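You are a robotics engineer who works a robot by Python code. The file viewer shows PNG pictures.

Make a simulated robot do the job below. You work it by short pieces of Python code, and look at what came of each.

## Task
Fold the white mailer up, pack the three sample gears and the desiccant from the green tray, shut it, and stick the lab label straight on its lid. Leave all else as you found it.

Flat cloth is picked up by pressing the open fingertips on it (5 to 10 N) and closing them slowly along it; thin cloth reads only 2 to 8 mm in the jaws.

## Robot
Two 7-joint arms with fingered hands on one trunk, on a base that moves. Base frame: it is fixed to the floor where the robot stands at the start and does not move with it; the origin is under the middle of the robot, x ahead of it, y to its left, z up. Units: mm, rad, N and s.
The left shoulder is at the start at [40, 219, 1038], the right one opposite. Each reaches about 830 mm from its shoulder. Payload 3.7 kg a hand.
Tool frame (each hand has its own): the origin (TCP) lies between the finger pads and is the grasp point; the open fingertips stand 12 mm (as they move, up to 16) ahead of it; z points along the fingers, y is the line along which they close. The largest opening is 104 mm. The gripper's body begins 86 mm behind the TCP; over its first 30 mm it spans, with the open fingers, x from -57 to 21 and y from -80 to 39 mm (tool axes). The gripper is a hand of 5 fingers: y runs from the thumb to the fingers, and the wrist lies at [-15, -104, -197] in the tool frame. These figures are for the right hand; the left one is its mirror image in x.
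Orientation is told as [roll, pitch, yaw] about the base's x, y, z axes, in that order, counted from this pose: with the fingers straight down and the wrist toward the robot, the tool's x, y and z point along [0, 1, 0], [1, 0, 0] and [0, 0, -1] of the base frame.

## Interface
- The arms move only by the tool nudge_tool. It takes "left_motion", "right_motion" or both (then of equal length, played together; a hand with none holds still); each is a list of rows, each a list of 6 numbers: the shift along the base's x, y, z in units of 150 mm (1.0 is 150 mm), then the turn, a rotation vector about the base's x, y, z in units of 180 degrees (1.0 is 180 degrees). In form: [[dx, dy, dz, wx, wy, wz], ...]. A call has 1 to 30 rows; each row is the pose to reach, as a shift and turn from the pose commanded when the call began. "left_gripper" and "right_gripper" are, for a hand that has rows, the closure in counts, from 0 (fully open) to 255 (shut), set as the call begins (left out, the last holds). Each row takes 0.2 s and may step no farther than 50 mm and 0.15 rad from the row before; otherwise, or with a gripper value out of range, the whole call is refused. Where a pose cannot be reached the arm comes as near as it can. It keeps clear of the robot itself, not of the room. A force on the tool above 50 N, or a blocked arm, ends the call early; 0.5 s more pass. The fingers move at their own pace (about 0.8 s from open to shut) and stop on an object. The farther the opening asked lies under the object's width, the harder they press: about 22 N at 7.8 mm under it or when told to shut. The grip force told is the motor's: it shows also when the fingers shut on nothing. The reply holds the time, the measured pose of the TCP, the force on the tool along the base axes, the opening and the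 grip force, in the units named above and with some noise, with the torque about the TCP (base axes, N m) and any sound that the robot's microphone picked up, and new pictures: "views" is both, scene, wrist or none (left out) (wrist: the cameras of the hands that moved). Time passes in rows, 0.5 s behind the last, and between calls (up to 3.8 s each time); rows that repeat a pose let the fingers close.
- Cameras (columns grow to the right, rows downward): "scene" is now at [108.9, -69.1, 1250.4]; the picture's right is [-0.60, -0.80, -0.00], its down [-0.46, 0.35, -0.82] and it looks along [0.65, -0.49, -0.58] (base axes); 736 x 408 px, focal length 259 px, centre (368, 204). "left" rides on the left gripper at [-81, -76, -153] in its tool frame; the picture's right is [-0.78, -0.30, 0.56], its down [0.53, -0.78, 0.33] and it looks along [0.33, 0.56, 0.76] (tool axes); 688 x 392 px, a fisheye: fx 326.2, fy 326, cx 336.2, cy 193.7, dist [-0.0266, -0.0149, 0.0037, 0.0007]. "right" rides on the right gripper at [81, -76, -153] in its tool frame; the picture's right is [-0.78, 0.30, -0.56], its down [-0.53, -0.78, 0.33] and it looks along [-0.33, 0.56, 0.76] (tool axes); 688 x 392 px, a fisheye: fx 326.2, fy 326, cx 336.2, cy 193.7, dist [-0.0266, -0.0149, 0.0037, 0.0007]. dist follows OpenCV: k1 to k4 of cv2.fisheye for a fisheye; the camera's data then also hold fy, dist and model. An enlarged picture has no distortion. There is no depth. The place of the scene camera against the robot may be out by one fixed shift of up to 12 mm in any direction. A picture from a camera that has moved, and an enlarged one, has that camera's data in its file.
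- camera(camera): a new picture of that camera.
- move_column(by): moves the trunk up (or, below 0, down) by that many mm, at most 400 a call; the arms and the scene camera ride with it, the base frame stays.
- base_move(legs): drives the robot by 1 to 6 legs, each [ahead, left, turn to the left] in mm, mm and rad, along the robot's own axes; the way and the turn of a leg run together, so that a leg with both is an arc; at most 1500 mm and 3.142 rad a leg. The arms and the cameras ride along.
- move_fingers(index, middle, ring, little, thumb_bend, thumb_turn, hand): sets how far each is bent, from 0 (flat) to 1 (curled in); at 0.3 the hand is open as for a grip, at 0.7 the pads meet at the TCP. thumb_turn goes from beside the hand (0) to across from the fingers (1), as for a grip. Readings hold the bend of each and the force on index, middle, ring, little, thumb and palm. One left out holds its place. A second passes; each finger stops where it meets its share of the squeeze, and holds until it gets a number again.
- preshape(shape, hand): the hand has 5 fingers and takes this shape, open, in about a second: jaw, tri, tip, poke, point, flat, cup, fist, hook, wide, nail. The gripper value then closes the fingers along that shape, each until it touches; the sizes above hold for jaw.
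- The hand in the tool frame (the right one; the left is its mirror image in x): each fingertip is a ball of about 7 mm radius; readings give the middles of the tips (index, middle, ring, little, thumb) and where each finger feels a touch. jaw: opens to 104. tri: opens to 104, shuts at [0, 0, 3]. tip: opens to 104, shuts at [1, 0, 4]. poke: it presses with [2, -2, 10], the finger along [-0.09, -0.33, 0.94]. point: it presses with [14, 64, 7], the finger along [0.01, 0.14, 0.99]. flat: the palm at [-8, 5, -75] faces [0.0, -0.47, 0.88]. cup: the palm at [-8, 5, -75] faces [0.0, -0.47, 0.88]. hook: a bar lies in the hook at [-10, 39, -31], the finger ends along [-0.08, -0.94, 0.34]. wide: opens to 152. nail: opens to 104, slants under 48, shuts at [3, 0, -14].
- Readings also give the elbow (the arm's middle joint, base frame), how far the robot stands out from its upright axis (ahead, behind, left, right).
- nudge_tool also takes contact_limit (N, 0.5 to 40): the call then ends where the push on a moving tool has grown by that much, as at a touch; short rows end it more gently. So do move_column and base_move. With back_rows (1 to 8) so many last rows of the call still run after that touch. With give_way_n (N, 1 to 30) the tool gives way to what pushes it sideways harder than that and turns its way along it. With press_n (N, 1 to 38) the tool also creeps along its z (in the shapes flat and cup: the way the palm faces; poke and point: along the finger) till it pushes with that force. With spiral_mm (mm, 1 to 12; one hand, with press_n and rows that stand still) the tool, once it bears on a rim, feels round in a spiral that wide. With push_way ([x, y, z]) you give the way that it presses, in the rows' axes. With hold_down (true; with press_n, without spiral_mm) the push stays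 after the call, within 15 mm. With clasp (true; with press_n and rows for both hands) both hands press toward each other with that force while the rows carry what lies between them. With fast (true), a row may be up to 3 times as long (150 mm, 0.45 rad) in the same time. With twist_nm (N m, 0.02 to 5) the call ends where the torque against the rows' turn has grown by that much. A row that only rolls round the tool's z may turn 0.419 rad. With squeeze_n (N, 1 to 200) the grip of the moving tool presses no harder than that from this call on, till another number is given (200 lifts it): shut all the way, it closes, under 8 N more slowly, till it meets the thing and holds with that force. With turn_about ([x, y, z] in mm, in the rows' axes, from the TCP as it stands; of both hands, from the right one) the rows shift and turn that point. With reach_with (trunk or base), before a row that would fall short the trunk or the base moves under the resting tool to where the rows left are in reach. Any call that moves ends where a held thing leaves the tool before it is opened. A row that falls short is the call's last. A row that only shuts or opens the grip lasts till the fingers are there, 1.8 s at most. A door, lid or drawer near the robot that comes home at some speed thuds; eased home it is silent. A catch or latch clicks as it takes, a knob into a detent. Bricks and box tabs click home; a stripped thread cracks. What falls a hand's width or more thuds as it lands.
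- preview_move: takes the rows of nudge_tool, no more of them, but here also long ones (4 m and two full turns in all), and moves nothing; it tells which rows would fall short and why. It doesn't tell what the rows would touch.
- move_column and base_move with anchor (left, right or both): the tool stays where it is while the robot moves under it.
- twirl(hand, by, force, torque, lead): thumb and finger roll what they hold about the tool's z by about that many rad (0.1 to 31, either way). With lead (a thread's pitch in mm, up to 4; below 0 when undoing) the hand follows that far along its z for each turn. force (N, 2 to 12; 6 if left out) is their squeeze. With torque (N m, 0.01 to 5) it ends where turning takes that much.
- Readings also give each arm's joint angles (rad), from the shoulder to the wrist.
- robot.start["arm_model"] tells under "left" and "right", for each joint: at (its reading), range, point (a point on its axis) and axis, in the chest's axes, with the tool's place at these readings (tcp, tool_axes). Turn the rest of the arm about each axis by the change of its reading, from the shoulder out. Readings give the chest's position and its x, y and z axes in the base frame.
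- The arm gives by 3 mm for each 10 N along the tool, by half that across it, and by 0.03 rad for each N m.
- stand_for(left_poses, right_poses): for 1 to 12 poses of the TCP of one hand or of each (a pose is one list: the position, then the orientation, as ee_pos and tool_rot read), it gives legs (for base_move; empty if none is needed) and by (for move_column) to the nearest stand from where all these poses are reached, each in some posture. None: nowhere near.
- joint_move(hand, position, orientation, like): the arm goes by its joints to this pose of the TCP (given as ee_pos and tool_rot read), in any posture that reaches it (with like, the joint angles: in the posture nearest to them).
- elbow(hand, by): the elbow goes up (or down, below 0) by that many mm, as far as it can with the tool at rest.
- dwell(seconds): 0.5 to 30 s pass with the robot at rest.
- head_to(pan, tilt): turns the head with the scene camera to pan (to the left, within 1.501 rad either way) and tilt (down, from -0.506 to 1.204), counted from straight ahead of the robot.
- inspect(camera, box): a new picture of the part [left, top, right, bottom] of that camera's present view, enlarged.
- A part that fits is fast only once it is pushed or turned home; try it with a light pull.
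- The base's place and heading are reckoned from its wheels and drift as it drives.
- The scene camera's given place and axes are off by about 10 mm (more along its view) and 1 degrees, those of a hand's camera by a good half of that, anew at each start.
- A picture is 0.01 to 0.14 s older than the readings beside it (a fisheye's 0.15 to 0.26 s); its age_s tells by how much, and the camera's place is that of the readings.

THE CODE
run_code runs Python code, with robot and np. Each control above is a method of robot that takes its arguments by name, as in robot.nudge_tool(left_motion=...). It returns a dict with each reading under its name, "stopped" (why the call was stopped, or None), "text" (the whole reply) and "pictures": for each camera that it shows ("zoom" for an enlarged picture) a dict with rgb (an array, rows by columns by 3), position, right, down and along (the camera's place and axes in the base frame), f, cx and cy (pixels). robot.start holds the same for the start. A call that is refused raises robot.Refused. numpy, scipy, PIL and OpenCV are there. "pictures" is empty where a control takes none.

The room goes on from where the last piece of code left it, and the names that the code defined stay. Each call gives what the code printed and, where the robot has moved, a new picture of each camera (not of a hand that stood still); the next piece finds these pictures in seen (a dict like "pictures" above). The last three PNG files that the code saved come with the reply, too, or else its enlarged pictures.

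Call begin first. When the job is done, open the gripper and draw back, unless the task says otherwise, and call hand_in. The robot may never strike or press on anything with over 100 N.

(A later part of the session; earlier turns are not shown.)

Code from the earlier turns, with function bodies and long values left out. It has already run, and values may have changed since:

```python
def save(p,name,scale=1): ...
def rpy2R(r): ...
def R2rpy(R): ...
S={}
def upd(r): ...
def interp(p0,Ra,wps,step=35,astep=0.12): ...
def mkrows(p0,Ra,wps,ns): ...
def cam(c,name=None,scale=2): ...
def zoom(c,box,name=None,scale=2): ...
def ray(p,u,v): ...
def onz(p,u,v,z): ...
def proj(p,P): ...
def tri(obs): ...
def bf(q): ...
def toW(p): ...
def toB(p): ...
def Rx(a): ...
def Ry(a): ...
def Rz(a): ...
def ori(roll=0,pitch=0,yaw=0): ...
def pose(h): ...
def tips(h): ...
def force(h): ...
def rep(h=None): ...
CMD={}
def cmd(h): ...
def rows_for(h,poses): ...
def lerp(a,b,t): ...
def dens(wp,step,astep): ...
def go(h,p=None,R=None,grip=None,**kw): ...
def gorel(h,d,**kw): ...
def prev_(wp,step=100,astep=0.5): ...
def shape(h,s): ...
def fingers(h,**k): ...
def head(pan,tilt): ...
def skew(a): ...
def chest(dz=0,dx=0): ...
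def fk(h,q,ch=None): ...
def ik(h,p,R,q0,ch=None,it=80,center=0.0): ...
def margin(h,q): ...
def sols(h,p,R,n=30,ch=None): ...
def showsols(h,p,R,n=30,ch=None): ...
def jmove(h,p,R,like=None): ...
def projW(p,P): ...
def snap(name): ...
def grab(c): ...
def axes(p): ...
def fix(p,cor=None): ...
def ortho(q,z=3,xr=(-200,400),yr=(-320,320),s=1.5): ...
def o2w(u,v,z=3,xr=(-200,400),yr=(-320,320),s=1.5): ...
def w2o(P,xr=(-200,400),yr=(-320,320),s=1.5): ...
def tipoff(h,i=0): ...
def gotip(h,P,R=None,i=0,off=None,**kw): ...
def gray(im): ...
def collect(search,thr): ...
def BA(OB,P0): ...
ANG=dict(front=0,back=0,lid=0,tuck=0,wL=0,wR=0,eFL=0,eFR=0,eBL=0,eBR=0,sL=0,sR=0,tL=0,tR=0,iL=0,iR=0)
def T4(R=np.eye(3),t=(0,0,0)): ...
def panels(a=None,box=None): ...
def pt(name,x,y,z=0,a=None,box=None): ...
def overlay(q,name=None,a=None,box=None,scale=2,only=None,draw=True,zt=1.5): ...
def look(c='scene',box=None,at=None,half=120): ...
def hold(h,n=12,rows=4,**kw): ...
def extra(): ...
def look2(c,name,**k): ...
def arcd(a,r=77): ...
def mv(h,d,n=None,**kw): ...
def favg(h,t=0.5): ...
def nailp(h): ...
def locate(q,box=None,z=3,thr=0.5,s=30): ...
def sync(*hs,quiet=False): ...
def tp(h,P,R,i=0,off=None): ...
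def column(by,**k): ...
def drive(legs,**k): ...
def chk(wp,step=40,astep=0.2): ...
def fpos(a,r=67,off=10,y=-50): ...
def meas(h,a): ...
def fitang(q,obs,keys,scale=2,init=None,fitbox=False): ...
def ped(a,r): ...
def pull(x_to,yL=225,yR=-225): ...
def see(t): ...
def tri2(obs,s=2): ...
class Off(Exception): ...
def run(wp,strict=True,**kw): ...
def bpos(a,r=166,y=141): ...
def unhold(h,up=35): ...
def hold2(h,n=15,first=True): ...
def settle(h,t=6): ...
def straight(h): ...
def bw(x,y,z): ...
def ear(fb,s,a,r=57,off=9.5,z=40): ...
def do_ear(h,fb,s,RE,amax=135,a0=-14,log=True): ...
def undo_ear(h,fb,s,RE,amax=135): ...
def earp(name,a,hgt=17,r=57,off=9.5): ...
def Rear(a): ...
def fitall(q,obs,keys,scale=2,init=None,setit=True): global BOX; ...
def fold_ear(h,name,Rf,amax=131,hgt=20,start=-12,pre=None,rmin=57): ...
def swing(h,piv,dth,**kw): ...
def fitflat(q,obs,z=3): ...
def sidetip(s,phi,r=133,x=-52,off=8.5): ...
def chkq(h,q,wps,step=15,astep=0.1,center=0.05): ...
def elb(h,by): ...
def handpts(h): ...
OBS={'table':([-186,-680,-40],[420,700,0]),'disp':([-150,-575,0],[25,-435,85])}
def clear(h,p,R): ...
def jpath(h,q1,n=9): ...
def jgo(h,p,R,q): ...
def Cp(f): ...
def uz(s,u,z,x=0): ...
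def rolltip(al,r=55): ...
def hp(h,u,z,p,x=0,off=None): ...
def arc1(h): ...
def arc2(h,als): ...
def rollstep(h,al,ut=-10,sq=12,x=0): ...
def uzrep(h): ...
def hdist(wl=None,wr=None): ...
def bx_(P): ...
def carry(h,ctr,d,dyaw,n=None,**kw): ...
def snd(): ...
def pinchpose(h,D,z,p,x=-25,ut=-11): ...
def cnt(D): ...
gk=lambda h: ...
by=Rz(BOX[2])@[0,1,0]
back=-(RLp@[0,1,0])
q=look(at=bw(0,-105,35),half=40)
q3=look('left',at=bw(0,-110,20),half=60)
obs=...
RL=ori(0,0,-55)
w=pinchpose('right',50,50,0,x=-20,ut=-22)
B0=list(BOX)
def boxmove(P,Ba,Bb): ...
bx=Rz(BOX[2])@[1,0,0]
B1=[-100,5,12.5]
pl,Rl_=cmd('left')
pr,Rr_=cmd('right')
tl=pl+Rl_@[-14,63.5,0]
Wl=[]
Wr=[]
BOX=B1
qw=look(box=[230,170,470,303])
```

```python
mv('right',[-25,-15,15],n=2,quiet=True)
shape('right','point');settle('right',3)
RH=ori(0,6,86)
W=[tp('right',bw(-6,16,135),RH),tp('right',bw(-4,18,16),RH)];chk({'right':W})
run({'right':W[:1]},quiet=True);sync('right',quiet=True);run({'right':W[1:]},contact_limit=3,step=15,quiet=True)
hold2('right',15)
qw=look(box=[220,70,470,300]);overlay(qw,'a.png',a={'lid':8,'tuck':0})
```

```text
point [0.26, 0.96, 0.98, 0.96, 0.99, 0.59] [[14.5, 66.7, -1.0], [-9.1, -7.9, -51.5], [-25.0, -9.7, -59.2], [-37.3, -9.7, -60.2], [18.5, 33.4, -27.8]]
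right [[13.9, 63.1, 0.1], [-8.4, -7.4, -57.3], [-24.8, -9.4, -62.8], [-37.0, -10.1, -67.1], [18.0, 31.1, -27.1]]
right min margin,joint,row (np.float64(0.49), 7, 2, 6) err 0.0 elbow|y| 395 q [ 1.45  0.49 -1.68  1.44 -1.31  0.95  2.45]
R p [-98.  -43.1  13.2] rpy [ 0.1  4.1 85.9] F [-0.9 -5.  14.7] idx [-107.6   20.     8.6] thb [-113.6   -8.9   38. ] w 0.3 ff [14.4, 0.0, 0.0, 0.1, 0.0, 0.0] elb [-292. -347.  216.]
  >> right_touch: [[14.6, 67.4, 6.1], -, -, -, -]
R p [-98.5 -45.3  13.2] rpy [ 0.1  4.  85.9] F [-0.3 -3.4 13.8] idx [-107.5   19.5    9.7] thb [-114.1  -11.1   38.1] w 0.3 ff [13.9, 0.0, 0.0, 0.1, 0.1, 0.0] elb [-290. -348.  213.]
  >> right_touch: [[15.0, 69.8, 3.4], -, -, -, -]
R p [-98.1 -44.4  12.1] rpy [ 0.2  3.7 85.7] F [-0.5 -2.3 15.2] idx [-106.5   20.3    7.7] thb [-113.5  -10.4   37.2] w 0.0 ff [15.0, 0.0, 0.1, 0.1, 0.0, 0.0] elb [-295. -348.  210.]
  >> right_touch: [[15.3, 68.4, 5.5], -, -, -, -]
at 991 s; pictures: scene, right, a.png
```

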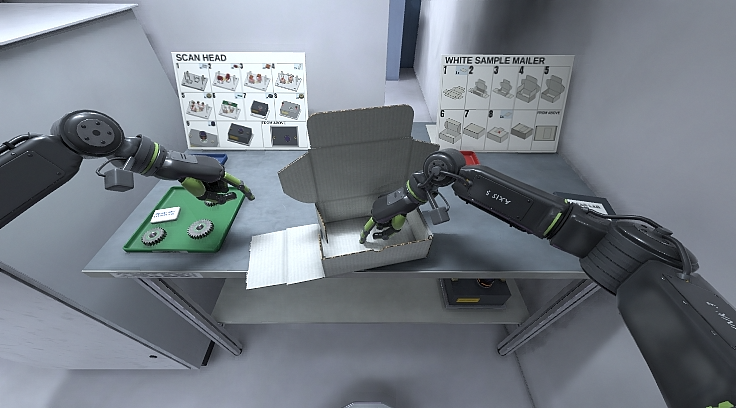

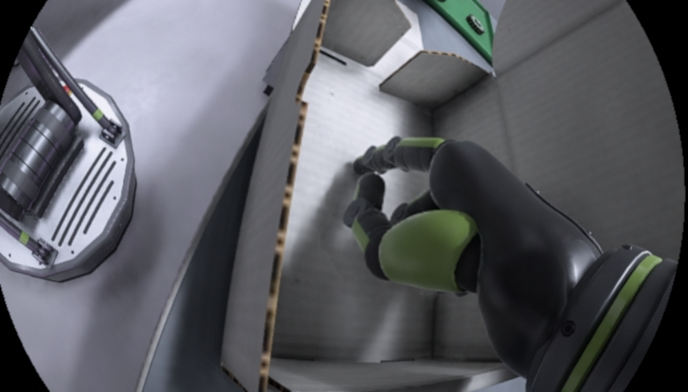

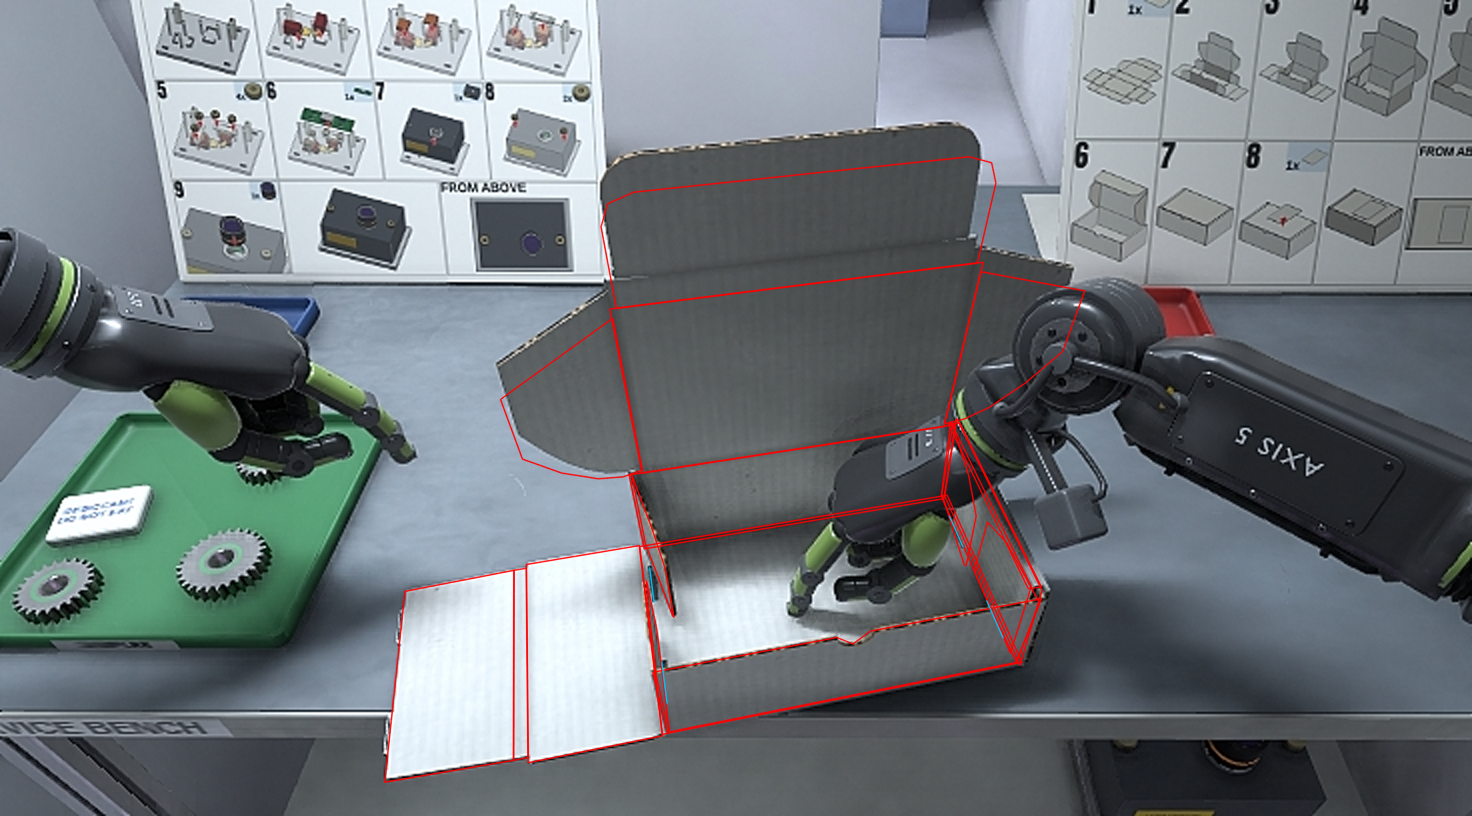

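```python
obs=[('lid',149,105.5,606,282),('lid',149,-105.5,975,238),('tuck',72,0,790,137),('wL',119,70,498,364),('eBL',8,73,674,613)]
x=fitang(qw,obs,['lid','tuck','wL','eBL']);ANG.update(dict(zip(['lid','tuck','wL','eBL'],map(float,x))))
bx=Rz(BOX[2])@[1,0,0];by=Rz(BOX[2])@[0,1,0]
Re=ori(0,15,-20)
W=[tp('left',bw(-20,120,140),Re),tp('left',bw(20,84,115),Re),tp('left',bw(20,84,62),Re),tp('left',bw(20,108,62),Re)];chk({'left':W});print([hdist(w) for w in W])
run({'left':W[:2]},quiet=True);sync('left',quiet=True);run({'left':W[2:3]},contact_limit=2.5,step=12,quiet=True)
run({'left':W[3:]},contact_limit=2.5,step=4);upd(robot.dwell(seconds=1))
run({'left':[tp('left',bw(20,92,62),Re),tp('left',bw(15,92,120),Re)]},quiet=True,step=15)
Pw=pt('wL',100,55);print(bx_(Pw))
Rw=ori(0,-15,-45)
W=[tp('left',Pw-bx*45,Rw),tp('left',Pw-bx*18,Rw),tp('left',Pw+bx*45+by*3,Rw)];chk({'left':W})
run({'left':W[:2]},quiet=True);run({'left':W[2:]},contact_limit=3,step=6)
qw=look(box=[220,70,470,300]);overlay(qw,'a.png',a={'eBL':91},only=['eBL','eFL','back','front','lid','wL'])
```

```text
{'lid': np.float64(-0.1), 'tuck': np.float64(-1.9), 'wL': np.float64(18.2), 'eBL': np.float64(102.1)} [] res 2.5
left min margin,joint,row (np.float64(0.35), 4, 5, 11) err 0.0 elbow|y| 512 q [ 1.47  0.83 -1.53  2.01  1.2  -1.33  0.89]
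[(120, np.int64(0), np.int64(11)), (81, np.int64(0), np.int64(11)), (72, np.int64(0), np.int64(0)), (91, np.int64(0), np.int64(0))]
L p [-155.6  145.5   79.7] rpy [ -0.   15.  -20.1] F [-0.1 -0.1 -0.6] idx [-104.6  112.6   64.3] thb [-128.   115.8   97.9] w 96.2 ff [0.3, 0.0, 0.1, 0.0, 0.1, 0.0] elb [-329.  436.  265.]
  >> right_touch: [[14.5, 67.3, 5.0], -, -, -, -]
[ 57.309 157.74  178.806]
left min margin,joint,row (np.float64(0.32), 4, 2, 7) err 0.0 elbow|y| 532 q [ 1.18  1.14 -1.02  1.81  1.61 -0.9  -0.19]
L p [-67.9 234.1 164.7] rpy [ -0.3 -14.7 -45.1] F [-0.9  0.8  0.1] idx [-35.7 182.8 180.7] thb [-65.  205.3 198.5] w 0.1 ff [1.3, 0.0, 0.0, 0.0, 0.0, 0.0] elb [-408.  508.  278.]
  >> left_touch: [[-10.9, 69.6, 6.1], -, -, -, -]
  >> right_touch: [[14.2, 68.5, 4.2], -, -, -, -]
at 1007 s; pictures: scene, left, a.png
```

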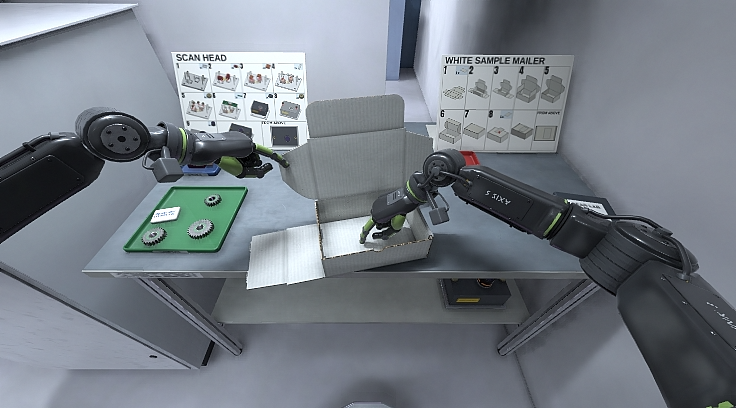

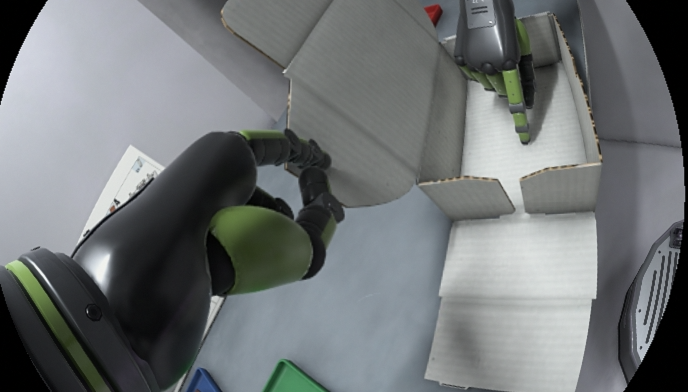

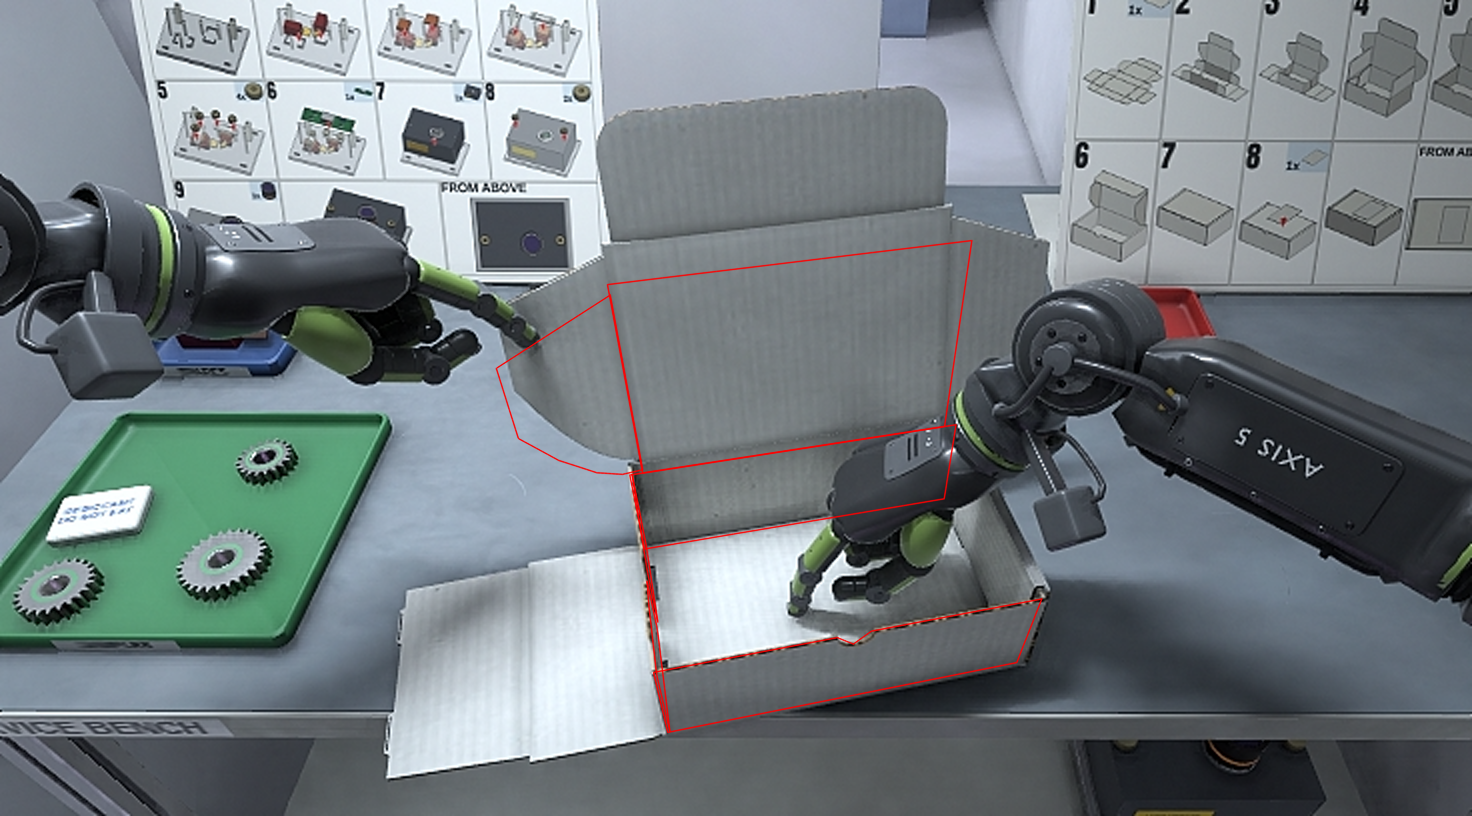

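```python
mv('left',-bx*70+by*40,n=5,quiet=True)
gotip('left',[-200,290,180],ori(0,0,-55),quiet=True)
straight('left');print(S['left_joint angles'])
qw=look(box=[220,70,470,300]);overlay(qw,'a.png',a={'eBL':91,'back':86,'lid':-5,'wL':8},only=['eBL','eFL','back','front','lid','wL','tuck'])
OBS['tray']=([-140,345,0],[90,580,25])
R1L=ori(0,-33,-36)
g=tp('left',[-235,310,150],R1L,off=[-11,96,-24])
qg,e=ik('left',g[0],g[1],[0.43,1.98,-1.33,2.15,0.85,0.63,0.37],center=0.0);print(qg.round(2),e)
jpath('left',qg)
```

```text
left [[-11.9, 96.5, -25.2], [8.9, -7.2, -57.2], [24.9, -9.9, -62.1], [37.3, -10.0, -65.8], [-18.4, 30.3, -26.9]]
[1.175, 1.625, -0.974, 2.021, 2.014, -1.189, -0.565]
[ 0.47  2.02 -1.4   2.2   0.91  0.62  0.29] 5.816887504111447e-06
[-182.  264.  208.] elb [-545.  546.  327.] {'table': 199, 'disp': 701, 'tray': 187}
[-146.  293.  178.] elb [-557.  546.  333.] {'table': 168, 'disp': 724, 'tray': 152}
[-123.  321.  155.] elb [-569.  546.  341.] {'table': 141, 'disp': 750, 'tray': 122}
[-114.  343.  140.] elb [-579.  544.  351.] {'table': 121, 'disp': 771, 'tray': 101}
[-117.  356.  132.] elb [-588.  542.  363.] {'table': 107, 'disp': 783, 'tray': 89}
[-131.  357.  130.] elb [-594.  539.  377.] {'table': 99, 'disp': 784, 'tray': 88}
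[-156.  348.  132.] elb [-598.  535.  391.] {'table': 100, 'disp': 775, 'tray': 99}
[-191.  331.  139.] elb [-600.  530.  407.] {'table': 113, 'disp': 759, 'tray': 114}
[-236.  309.  151.] elb [-599.  525.  424.] {'table': 132, 'disp': 743, 'tray': 139}
at 1014 s; pictures: scene, left, a.png
```

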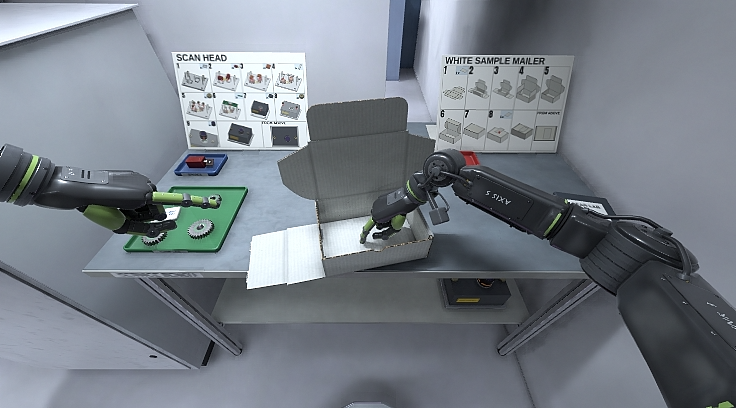

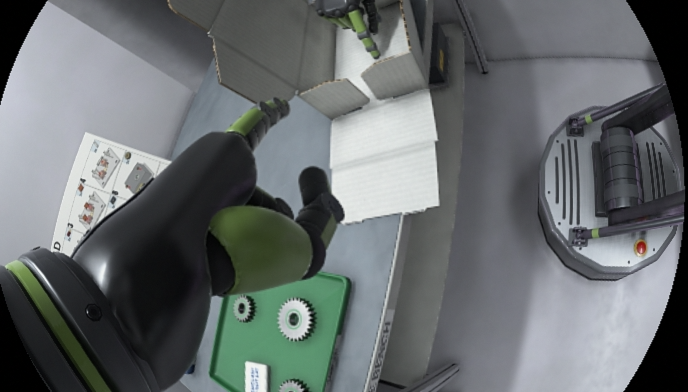

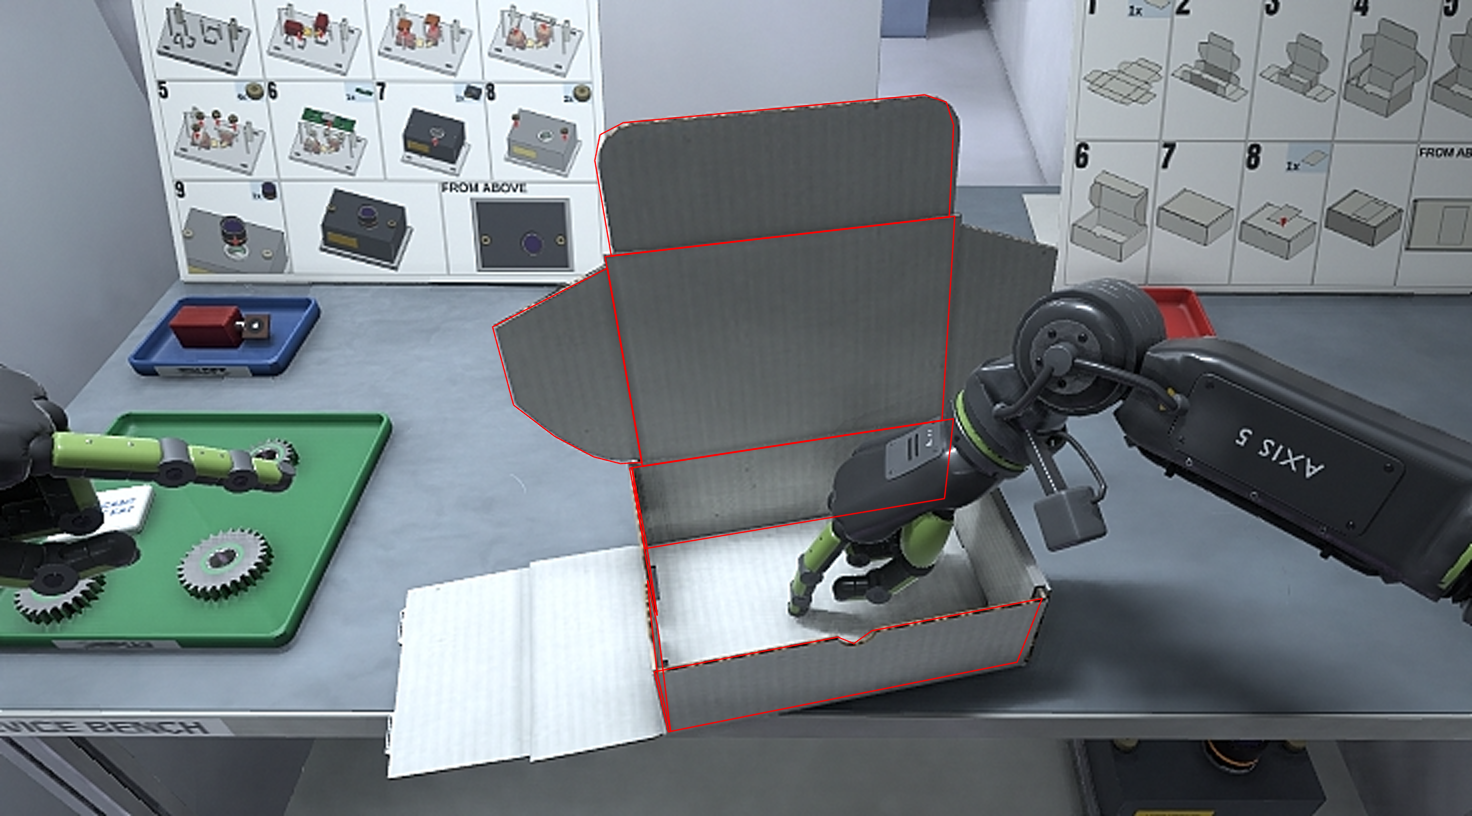

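```python
ANG.update(eBL=91,back=86,lid=-5,wL=8,front=85)
jgo('left',g[0],g[1],qg)
run({'left':[tp('left',[-225,305,40],R1L)]},quiet=True);sync('left',quiet=True)
run({'left':[tp('left',[-215,305,-18],R1L)]},contact_limit=4,quiet=True);print(S['stopped'])
print(sidetip(1,-3,x=-54))
run({'left':[tp('left',sidetip(1,-3,x=-54),R1L)]},contact_limit=3,step=10);print(S['left_joint angles'])
def CpL(f): return tp('left',sidetip(1,f,x=np.interp(f,[25,70],[-54,-25])),ori(0,np.interp(f,[10,100],[-33,-20]),-np.interp(f,[30,100],[36,66])))
print([clear('left',*CpL(f)) for f in (2,20,40)])
if not S['stopped']:
    run({'left':[CpL(f) for f in range(2,63,5)]},step=12,contact_limit=6);rep('right');print(S['left_joint angles'])
qw=look(box=[220,130,430,290]);overlay(qw,'a.png',a={'sL':56,'tL':7,'iL':7},only=['sL','iL','back','front','wL'])
```

```text
L p [-284.   359.5   77.9] rpy [  0.1 -33.1 -36.1] F [ 0.2 -0.5 -0.6] idx [-236.9  310.5  151.6] thb [-286.2  338.3  117. ] w 50.9 ff [0.1, 0.0, 0.0, 0.0, 0.0, 0.0] elb [-598.  522.  428.]
  >> right_touch: [[14.3, 66.9, 4.8], -, -, -, -]
[0.452, 2.016, -1.398, 2.19, 0.909, 0.648, 0.288]
None
[-206.694  236.774  -13.949]
L p [-255.   284.6  -87.2] rpy [ -0.4 -32.7 -35.3] F [0.1 0.2 0. ] idx [-206.7  236.2  -13.9] thb [-256.6  263.5  -48.1] w 50.9 ff [0.0, 0.0, 0.1, 0.0, 0.1, 0.0] elb [-522.  536.  260.]
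  >> right_touch: [[15.0, 68.0, 4.2], -, -, -, -]
[0.387, 1.431, -1.496, 1.936, 1.283, 0.586, -0.311]
[{'table': 11, 'disp': 666, 'tray': 74}, {'table': 26, 'disp': 660, 'tray': 72}, {'table': 53, 'disp': 641, 'tray': 72}]
L p [-210.8  246.3   50. ] rpy [ -0.5 -25.3 -49.1] F [ 1.1  1.5 -0.6] idx [-171.3  176.3  122.6] thb [-214.1  222.4   87.4] w 56.5 ff [1.0, 0.0, 0.0, 0.0, 0.0, 0.0] elb [-522.  538.  331.]
  >> left_touch: [[-21.0, 108.9, -34.0], -, -, -, -]
  >> right_touch: [[14.6, 68.0, 4.6], -, -, -, -]
R p [-97.4 -43.6  12.5] rpy [ 0.1  3.7 85.6] F [ 1.1  0.5 14.7] idx [-106.8   19.7    9.7] thb [-112.8   -9.5   37.6] w 96.1 ff [14.6, 0.1, 0.1, 0.0, 0.1, 0.0] elb [-295. -349.  216.]
  >> left_touch: [[-21.0, 108.9, -34.0], -, -, -, -]
  >> right_touch: [[14.6, 68.0, 4.6], -, -, -, -]
[-0.387, 1.641, -0.183, 2.171, -0.199, 0.147, 1.407]
at 1033 s; pictures: scene, right, left, a.png
```

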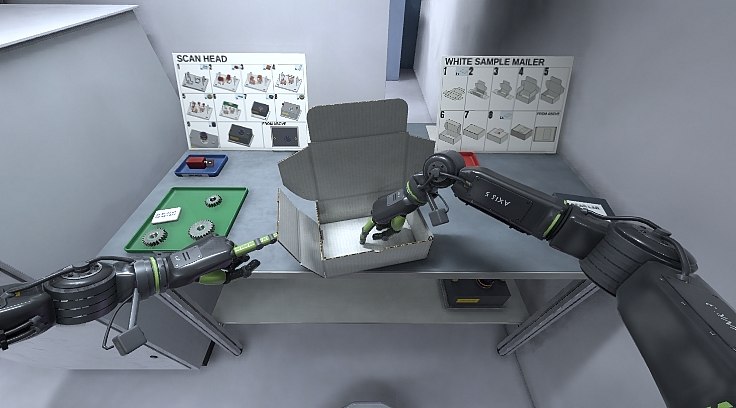

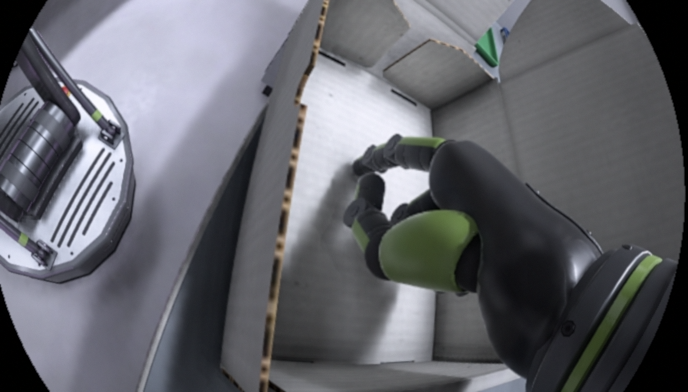

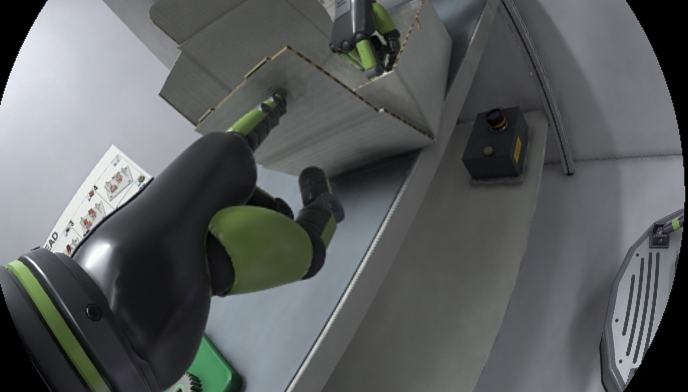

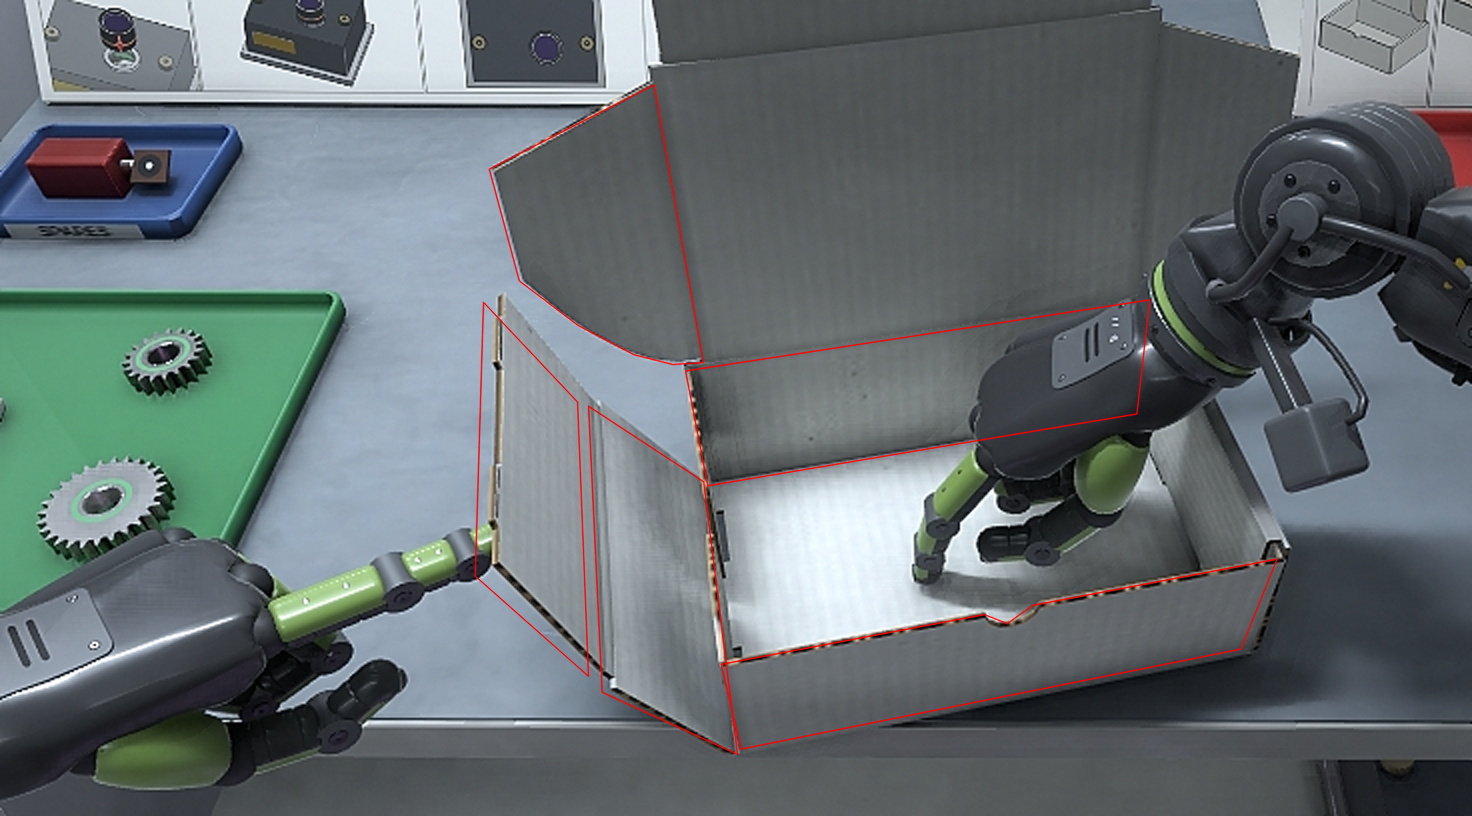

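```python
run({'left':[CpL(f) for f in range(66,95,4)]},step=12,contact_limit=6);rep('right');print(S['left_joint angles'])
upd(robot.dwell(seconds=1))
qw=look(box=[240,130,430,290]);overlay(qw,'b.png',draw=False,scale=1.5)
Rb=ori(0,-20,-66)
run({'left':[tp('left',sidetip(1,f,x=-25),Rb) for f in (85,75,65,55)]+[tp('left',uz(1,-125,112,-25),Rb),tp('left',uz(1,-135,165,-25),Rb)]},step=15,quiet=True)
print(clear('left',*pose('left')))
shape('left','jaw')
go('left',grip=105,quiet=True);settle('left');rep('left');print(S['left_joint angles'])
W=arc1('left')+arc2('left',range(20,111,10))
chkq('left',S['left_joint angles'],W);print([clear('left',*w)['tray'] for w in W],[hdist(w)[0] for w in W])
qw=look(box=[220,130,430,290]);overlay(qw,'a.png',a={'sL':56,'tL':0,'iL':0},only=['sL','iL','back','front','wL'])
```

```text
L p [-173.4  194.3   68.9] rpy [ -0.1 -20.5 -62.9] F [ 0.2  0.5 -0.4] idx [-146.5  114.   133.2] thb [-181.1  169.   104.7] w 56.1 ff [0.8, 0.0, 0.1, 0.0, 0.0, 0.0] elb [-425.  512.  371.]
  >> left_touch: [[-17.3, 108.8, -31.7], -, -, -, -]
  >> right_touch: [[14.9, 69.3, 4.8], -, -, -, -]
R p [-97.5 -43.5  12.7] rpy [ 0.1  3.4 85.6] F [ 0.3 -0.5 16.3] idx [-106.4   18.7    8.7] thb [-112.9   -9.5   37.9] w 96.1 ff [16.1, 0.0, 0.1, 0.0, 0.0, 0.0] elb [-293. -348.  208.]
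  >> left_touch: [[-17.3, 108.8, -31.7], -, -, -, -]
  >> right_touch: [[14.9, 69.3, 4.8], -, -, -, -]
[-0.972, 1.979, 0.494, 2.042, -0.131, 0.272, 1.506]
{'table': 138, 'disp': 671, 'tray': 123}
jaw [0.28, 0.33, 0.38, 0.41, 0.32, 0.97] [[-6.6, 61.2, 1.2], [10.9, 54.4, 5.0], [26.1, 48.9, 1.8], [44.0, 47.3, -14.5], [-2.6, -51.5, 4.3]]
left [[-5.5, 36.5, 4.0], [10.9, 38.7, 3.4], [28.0, 38.0, 0.5], [43.7, 39.7, -12.6], [-0.9, -37.4, 3.1]]
L p [-208.5  319.9  109. ] rpy [ -0.2 -19.9 -65.6] F [ 0.  -1.3 -0.9] idx [-198.8  285.2  117.7] thb [-223.5  350.6   93.4] w 63.1 ff [0.1, 0.0, 0.0, 0.1, 0.1, 0.0] elb [-525.  533.  380.]
  >> right_touch: [[14.5, 68.2, 4.4], -, -, -, -]
[-0.065, 1.808, -0.314, 1.897, -0.283, 0.761, 1.538]
left worst (0.04, 2, 28) of 28 err 0.0 jump 0.27 elbow|y| 540 q [-1.07  2.52  0.55  1.79  0.35  0.39  1.23]
[75, 85, 101, 117, 132, 144, 145, 151, 153, 154, 159, 168, 176, 177, 177, 176, 175] [232, 192, 178, 164, 148, 132, 115, 108, 98, 87, 77, 67, 57, 49, 44, 41, 41]
at 1045 s; pictures: scene, right, left, b.png, a.png
```

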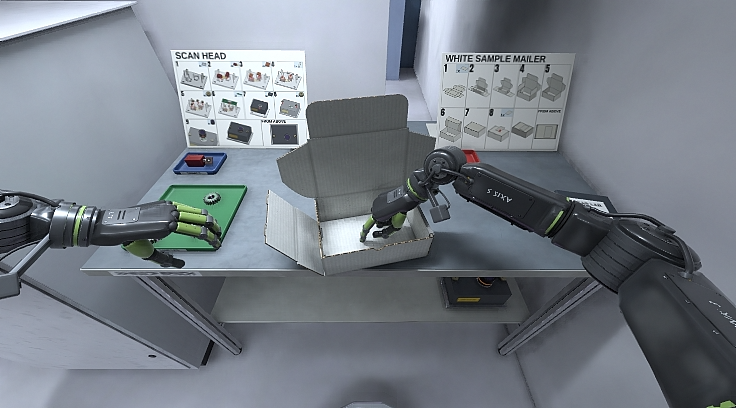

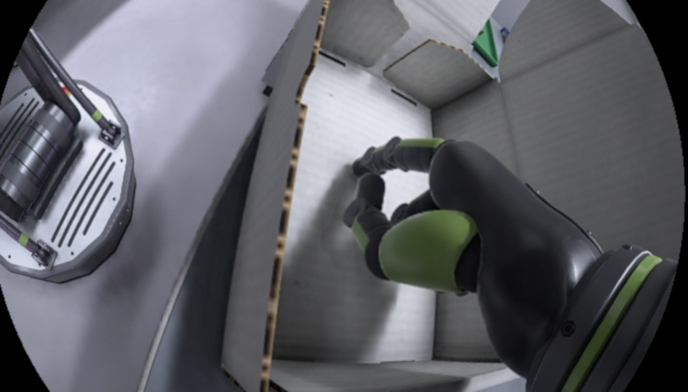

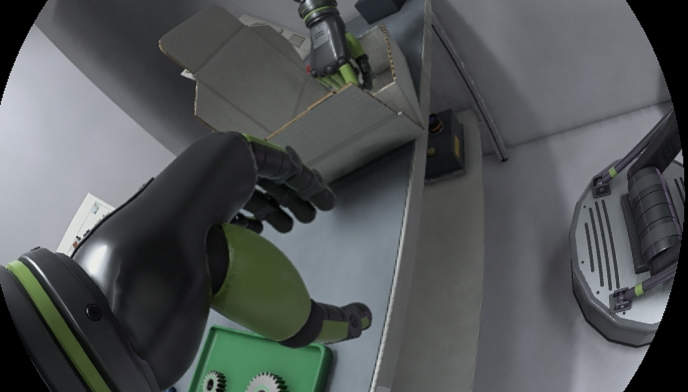

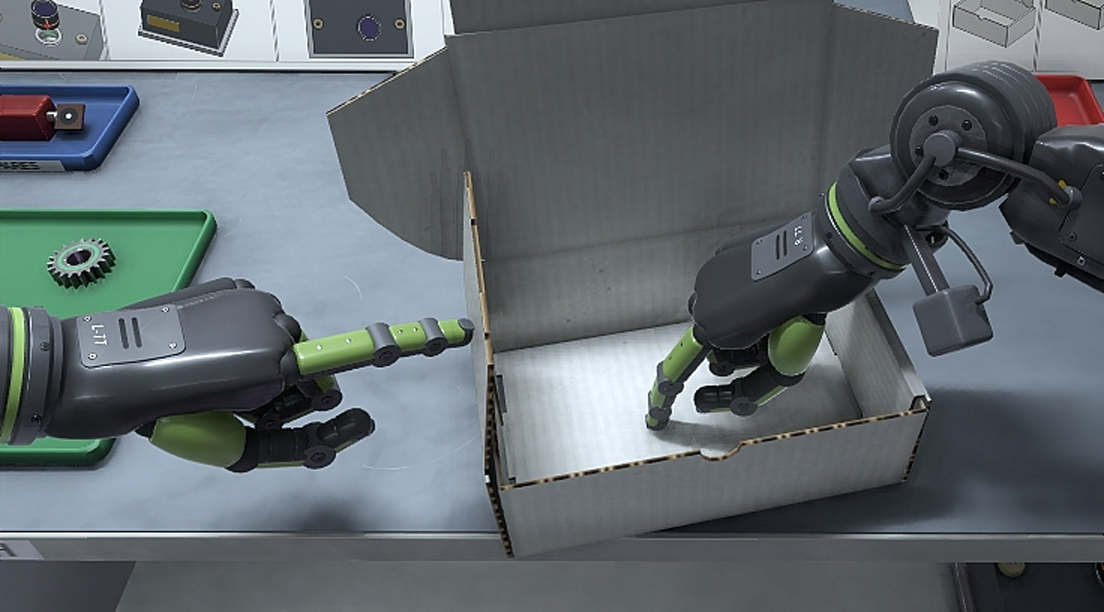

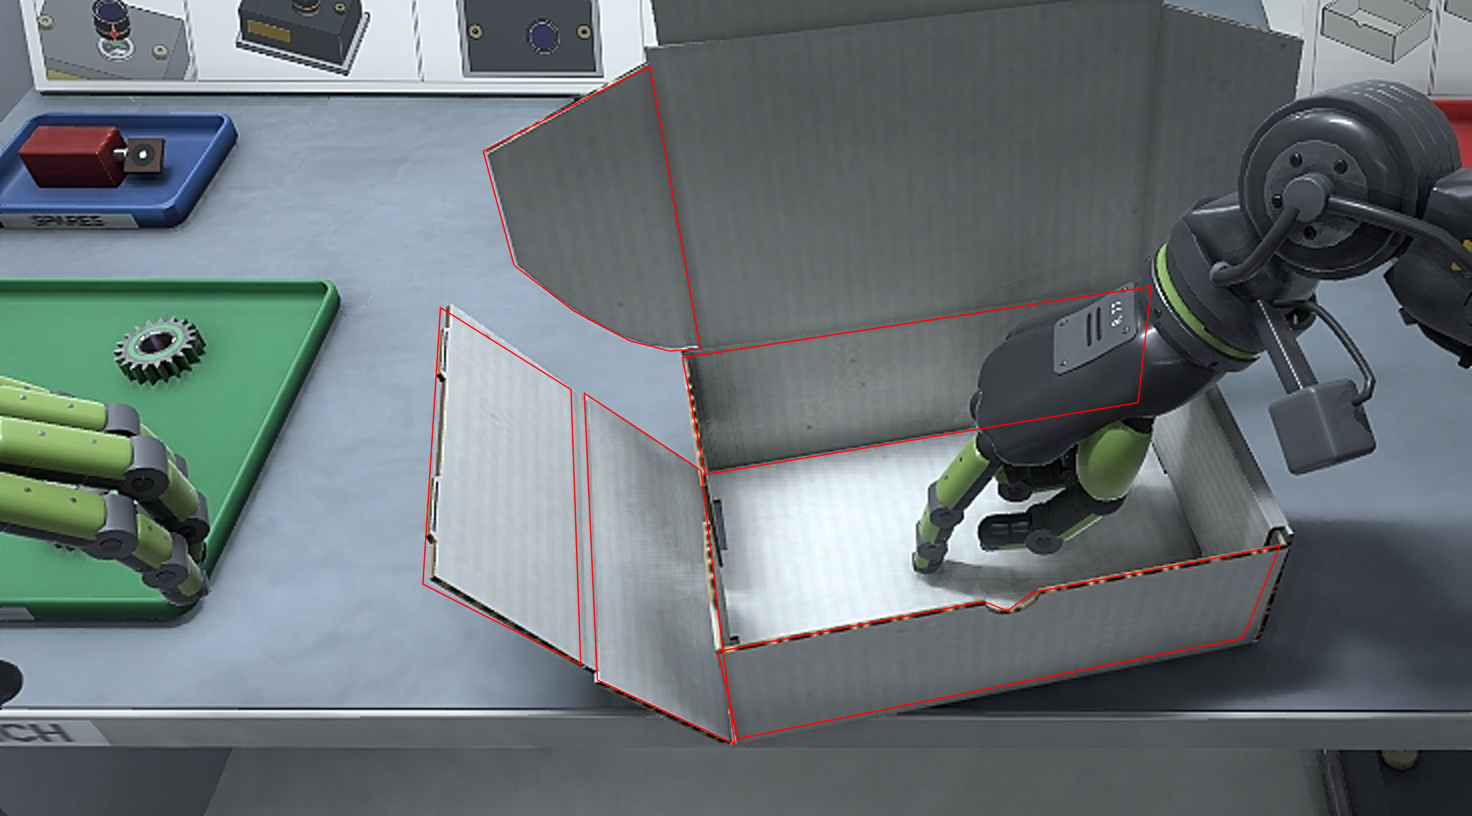

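```python
g=arc1('left')[0];g=(g[0]+by*25+[0,0,10],g[1])
qg,e=ik('left',g[0],g[1],[0.8,1.2,-1.0,1.7,-0.7,0.9,1.8],center=0.05);print(qg.round(2),e)
jpath('left',qg,6);chkq('left',qg,W)
```

```text
[ 0.79  1.4  -0.9   1.66 -0.54  1.11  1.66] 6.569761619658371e-08
[-200.  288.  117.] elb [-525.  537.  377.] {'table': 90, 'disp': 716, 'tray': 98}
[-196.  296.  123.] elb [-535.  542.  352.] {'table': 91, 'disp': 724, 'tray': 97}
[-192.  297.  126.] elb [-535.  544.  327.] {'table': 89, 'disp': 725, 'tray': 92}
[-187.  291.  128.] elb [-528.  544.  303.] {'table': 87, 'disp': 719, 'tray': 86}
[-181.  279.  131.] elb [-512.  541.  283.] {'table': 86, 'disp': 707, 'tray': 80}
[-174.  264.  134.] elb [-490.  536.  269.] {'table': 89, 'disp': 691, 'tray': 77}
left worst (0.64, 7, 25) of 25 err 0.0 jump 0.09 elbow|y| 534 q [ 1.45  0.91 -1.66  1.79 -1.09  0.64  2.36]
at 1045 s; pictures: none, as the robot has not moved
```

```python
jgo('left',g[0],g[1],qg);CMD['left']=g;sync('left',quiet=True)
run({'left':arc1('left')+arc2('left',[20,30,40,50,60])},step=12,contact_limit=7)
q=look(box=[270,150,430,290]);overlay(q,'b.png',a={'sL':90,'tL':33,'iL':27},only=['sL','tL','iL','front','back'],scale=1.5)
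if not S['stopped'] and np.linalg.norm(force('left'))<5:
    run({'left':arc2('left',[70,80,90,100,110])},step=12,contact_limit=7)
rep('right')
q=look(box=[270,170,400,290]);overlay(q,'a.png',a={'sL':90,'tL':60,'iL':50},only=['sL','tL','iL','front','back'])
```

```text
L p [-175.3  298.7  119.5] rpy [  0.  -30.  -77.5] F [ 0.2  0.1 -0.5] idx [-173.4  264.7  134.3] thb [-182.9  328.6   98.1] w 63.1 ff [0.0, 0.1, 0.0, 0.1, 0.0, 0.0] elb [-492.  532.  269.]
  >> right_touch: [[15.3, 67.7, 6.1], -, -, -, -]
[0.702, 1.388, -0.813, 1.655, -0.553, 1.121, 1.669]
L p [-133.9  104.5  110.9] rpy [  0.1 -26.9 -77.3] F [1.3 1.3 0.7] idx [-131.5   67.5  125.4] thb [-141.8  135.4   91.2] w 63.1 ff [1.6, 0.1, 0.1, 0.1, 0.1, 0.1] elb [-380.  477.  232.]
  >> left_touch: [[-9.8, 41.9, 11.9], -, -, -, -]
  >> right_touch: [[15.3, 67.3, 5.2], -, -, -, -]
L p [-130.8   91.4   69.4] rpy [ -0.1 -15.5 -77.4] F [-0.7 -0.   2.3] idx [-128.1   53.3   76.8] thb [-139.3  125.6   56.4] w 63.1 ff [0.1, 1.3, 0.0, 0.0, 0.0, 0.1] elb [-354.  460.  239.]
  >> left_touch: [-, [10.8, 38.6, 10.7], -, -, -]
  >> right_touch: [[13.9, 67.5, 4.8], -, -, -, -]
R p [-97.6 -43.8  12.7] rpy [ 0.1  3.7 85.7] F [ 0.7  0.2 14.2] idx [-107.    19.6    9.4] thb [-113.    -9.8   37.8] w 96.1 ff [14.5, 0.0, 0.0, 0.0, 0.0, 0.0] elb [-293. -348.  211.]
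  >> left_touch: [-, [10.8, 38.6, 10.7], -, -, -]
  >> right_touch: [[13.9, 67.5, 4.8], -, -, -, -]
at 1060 s; pictures: scene, right, left, b.png, a.png
```

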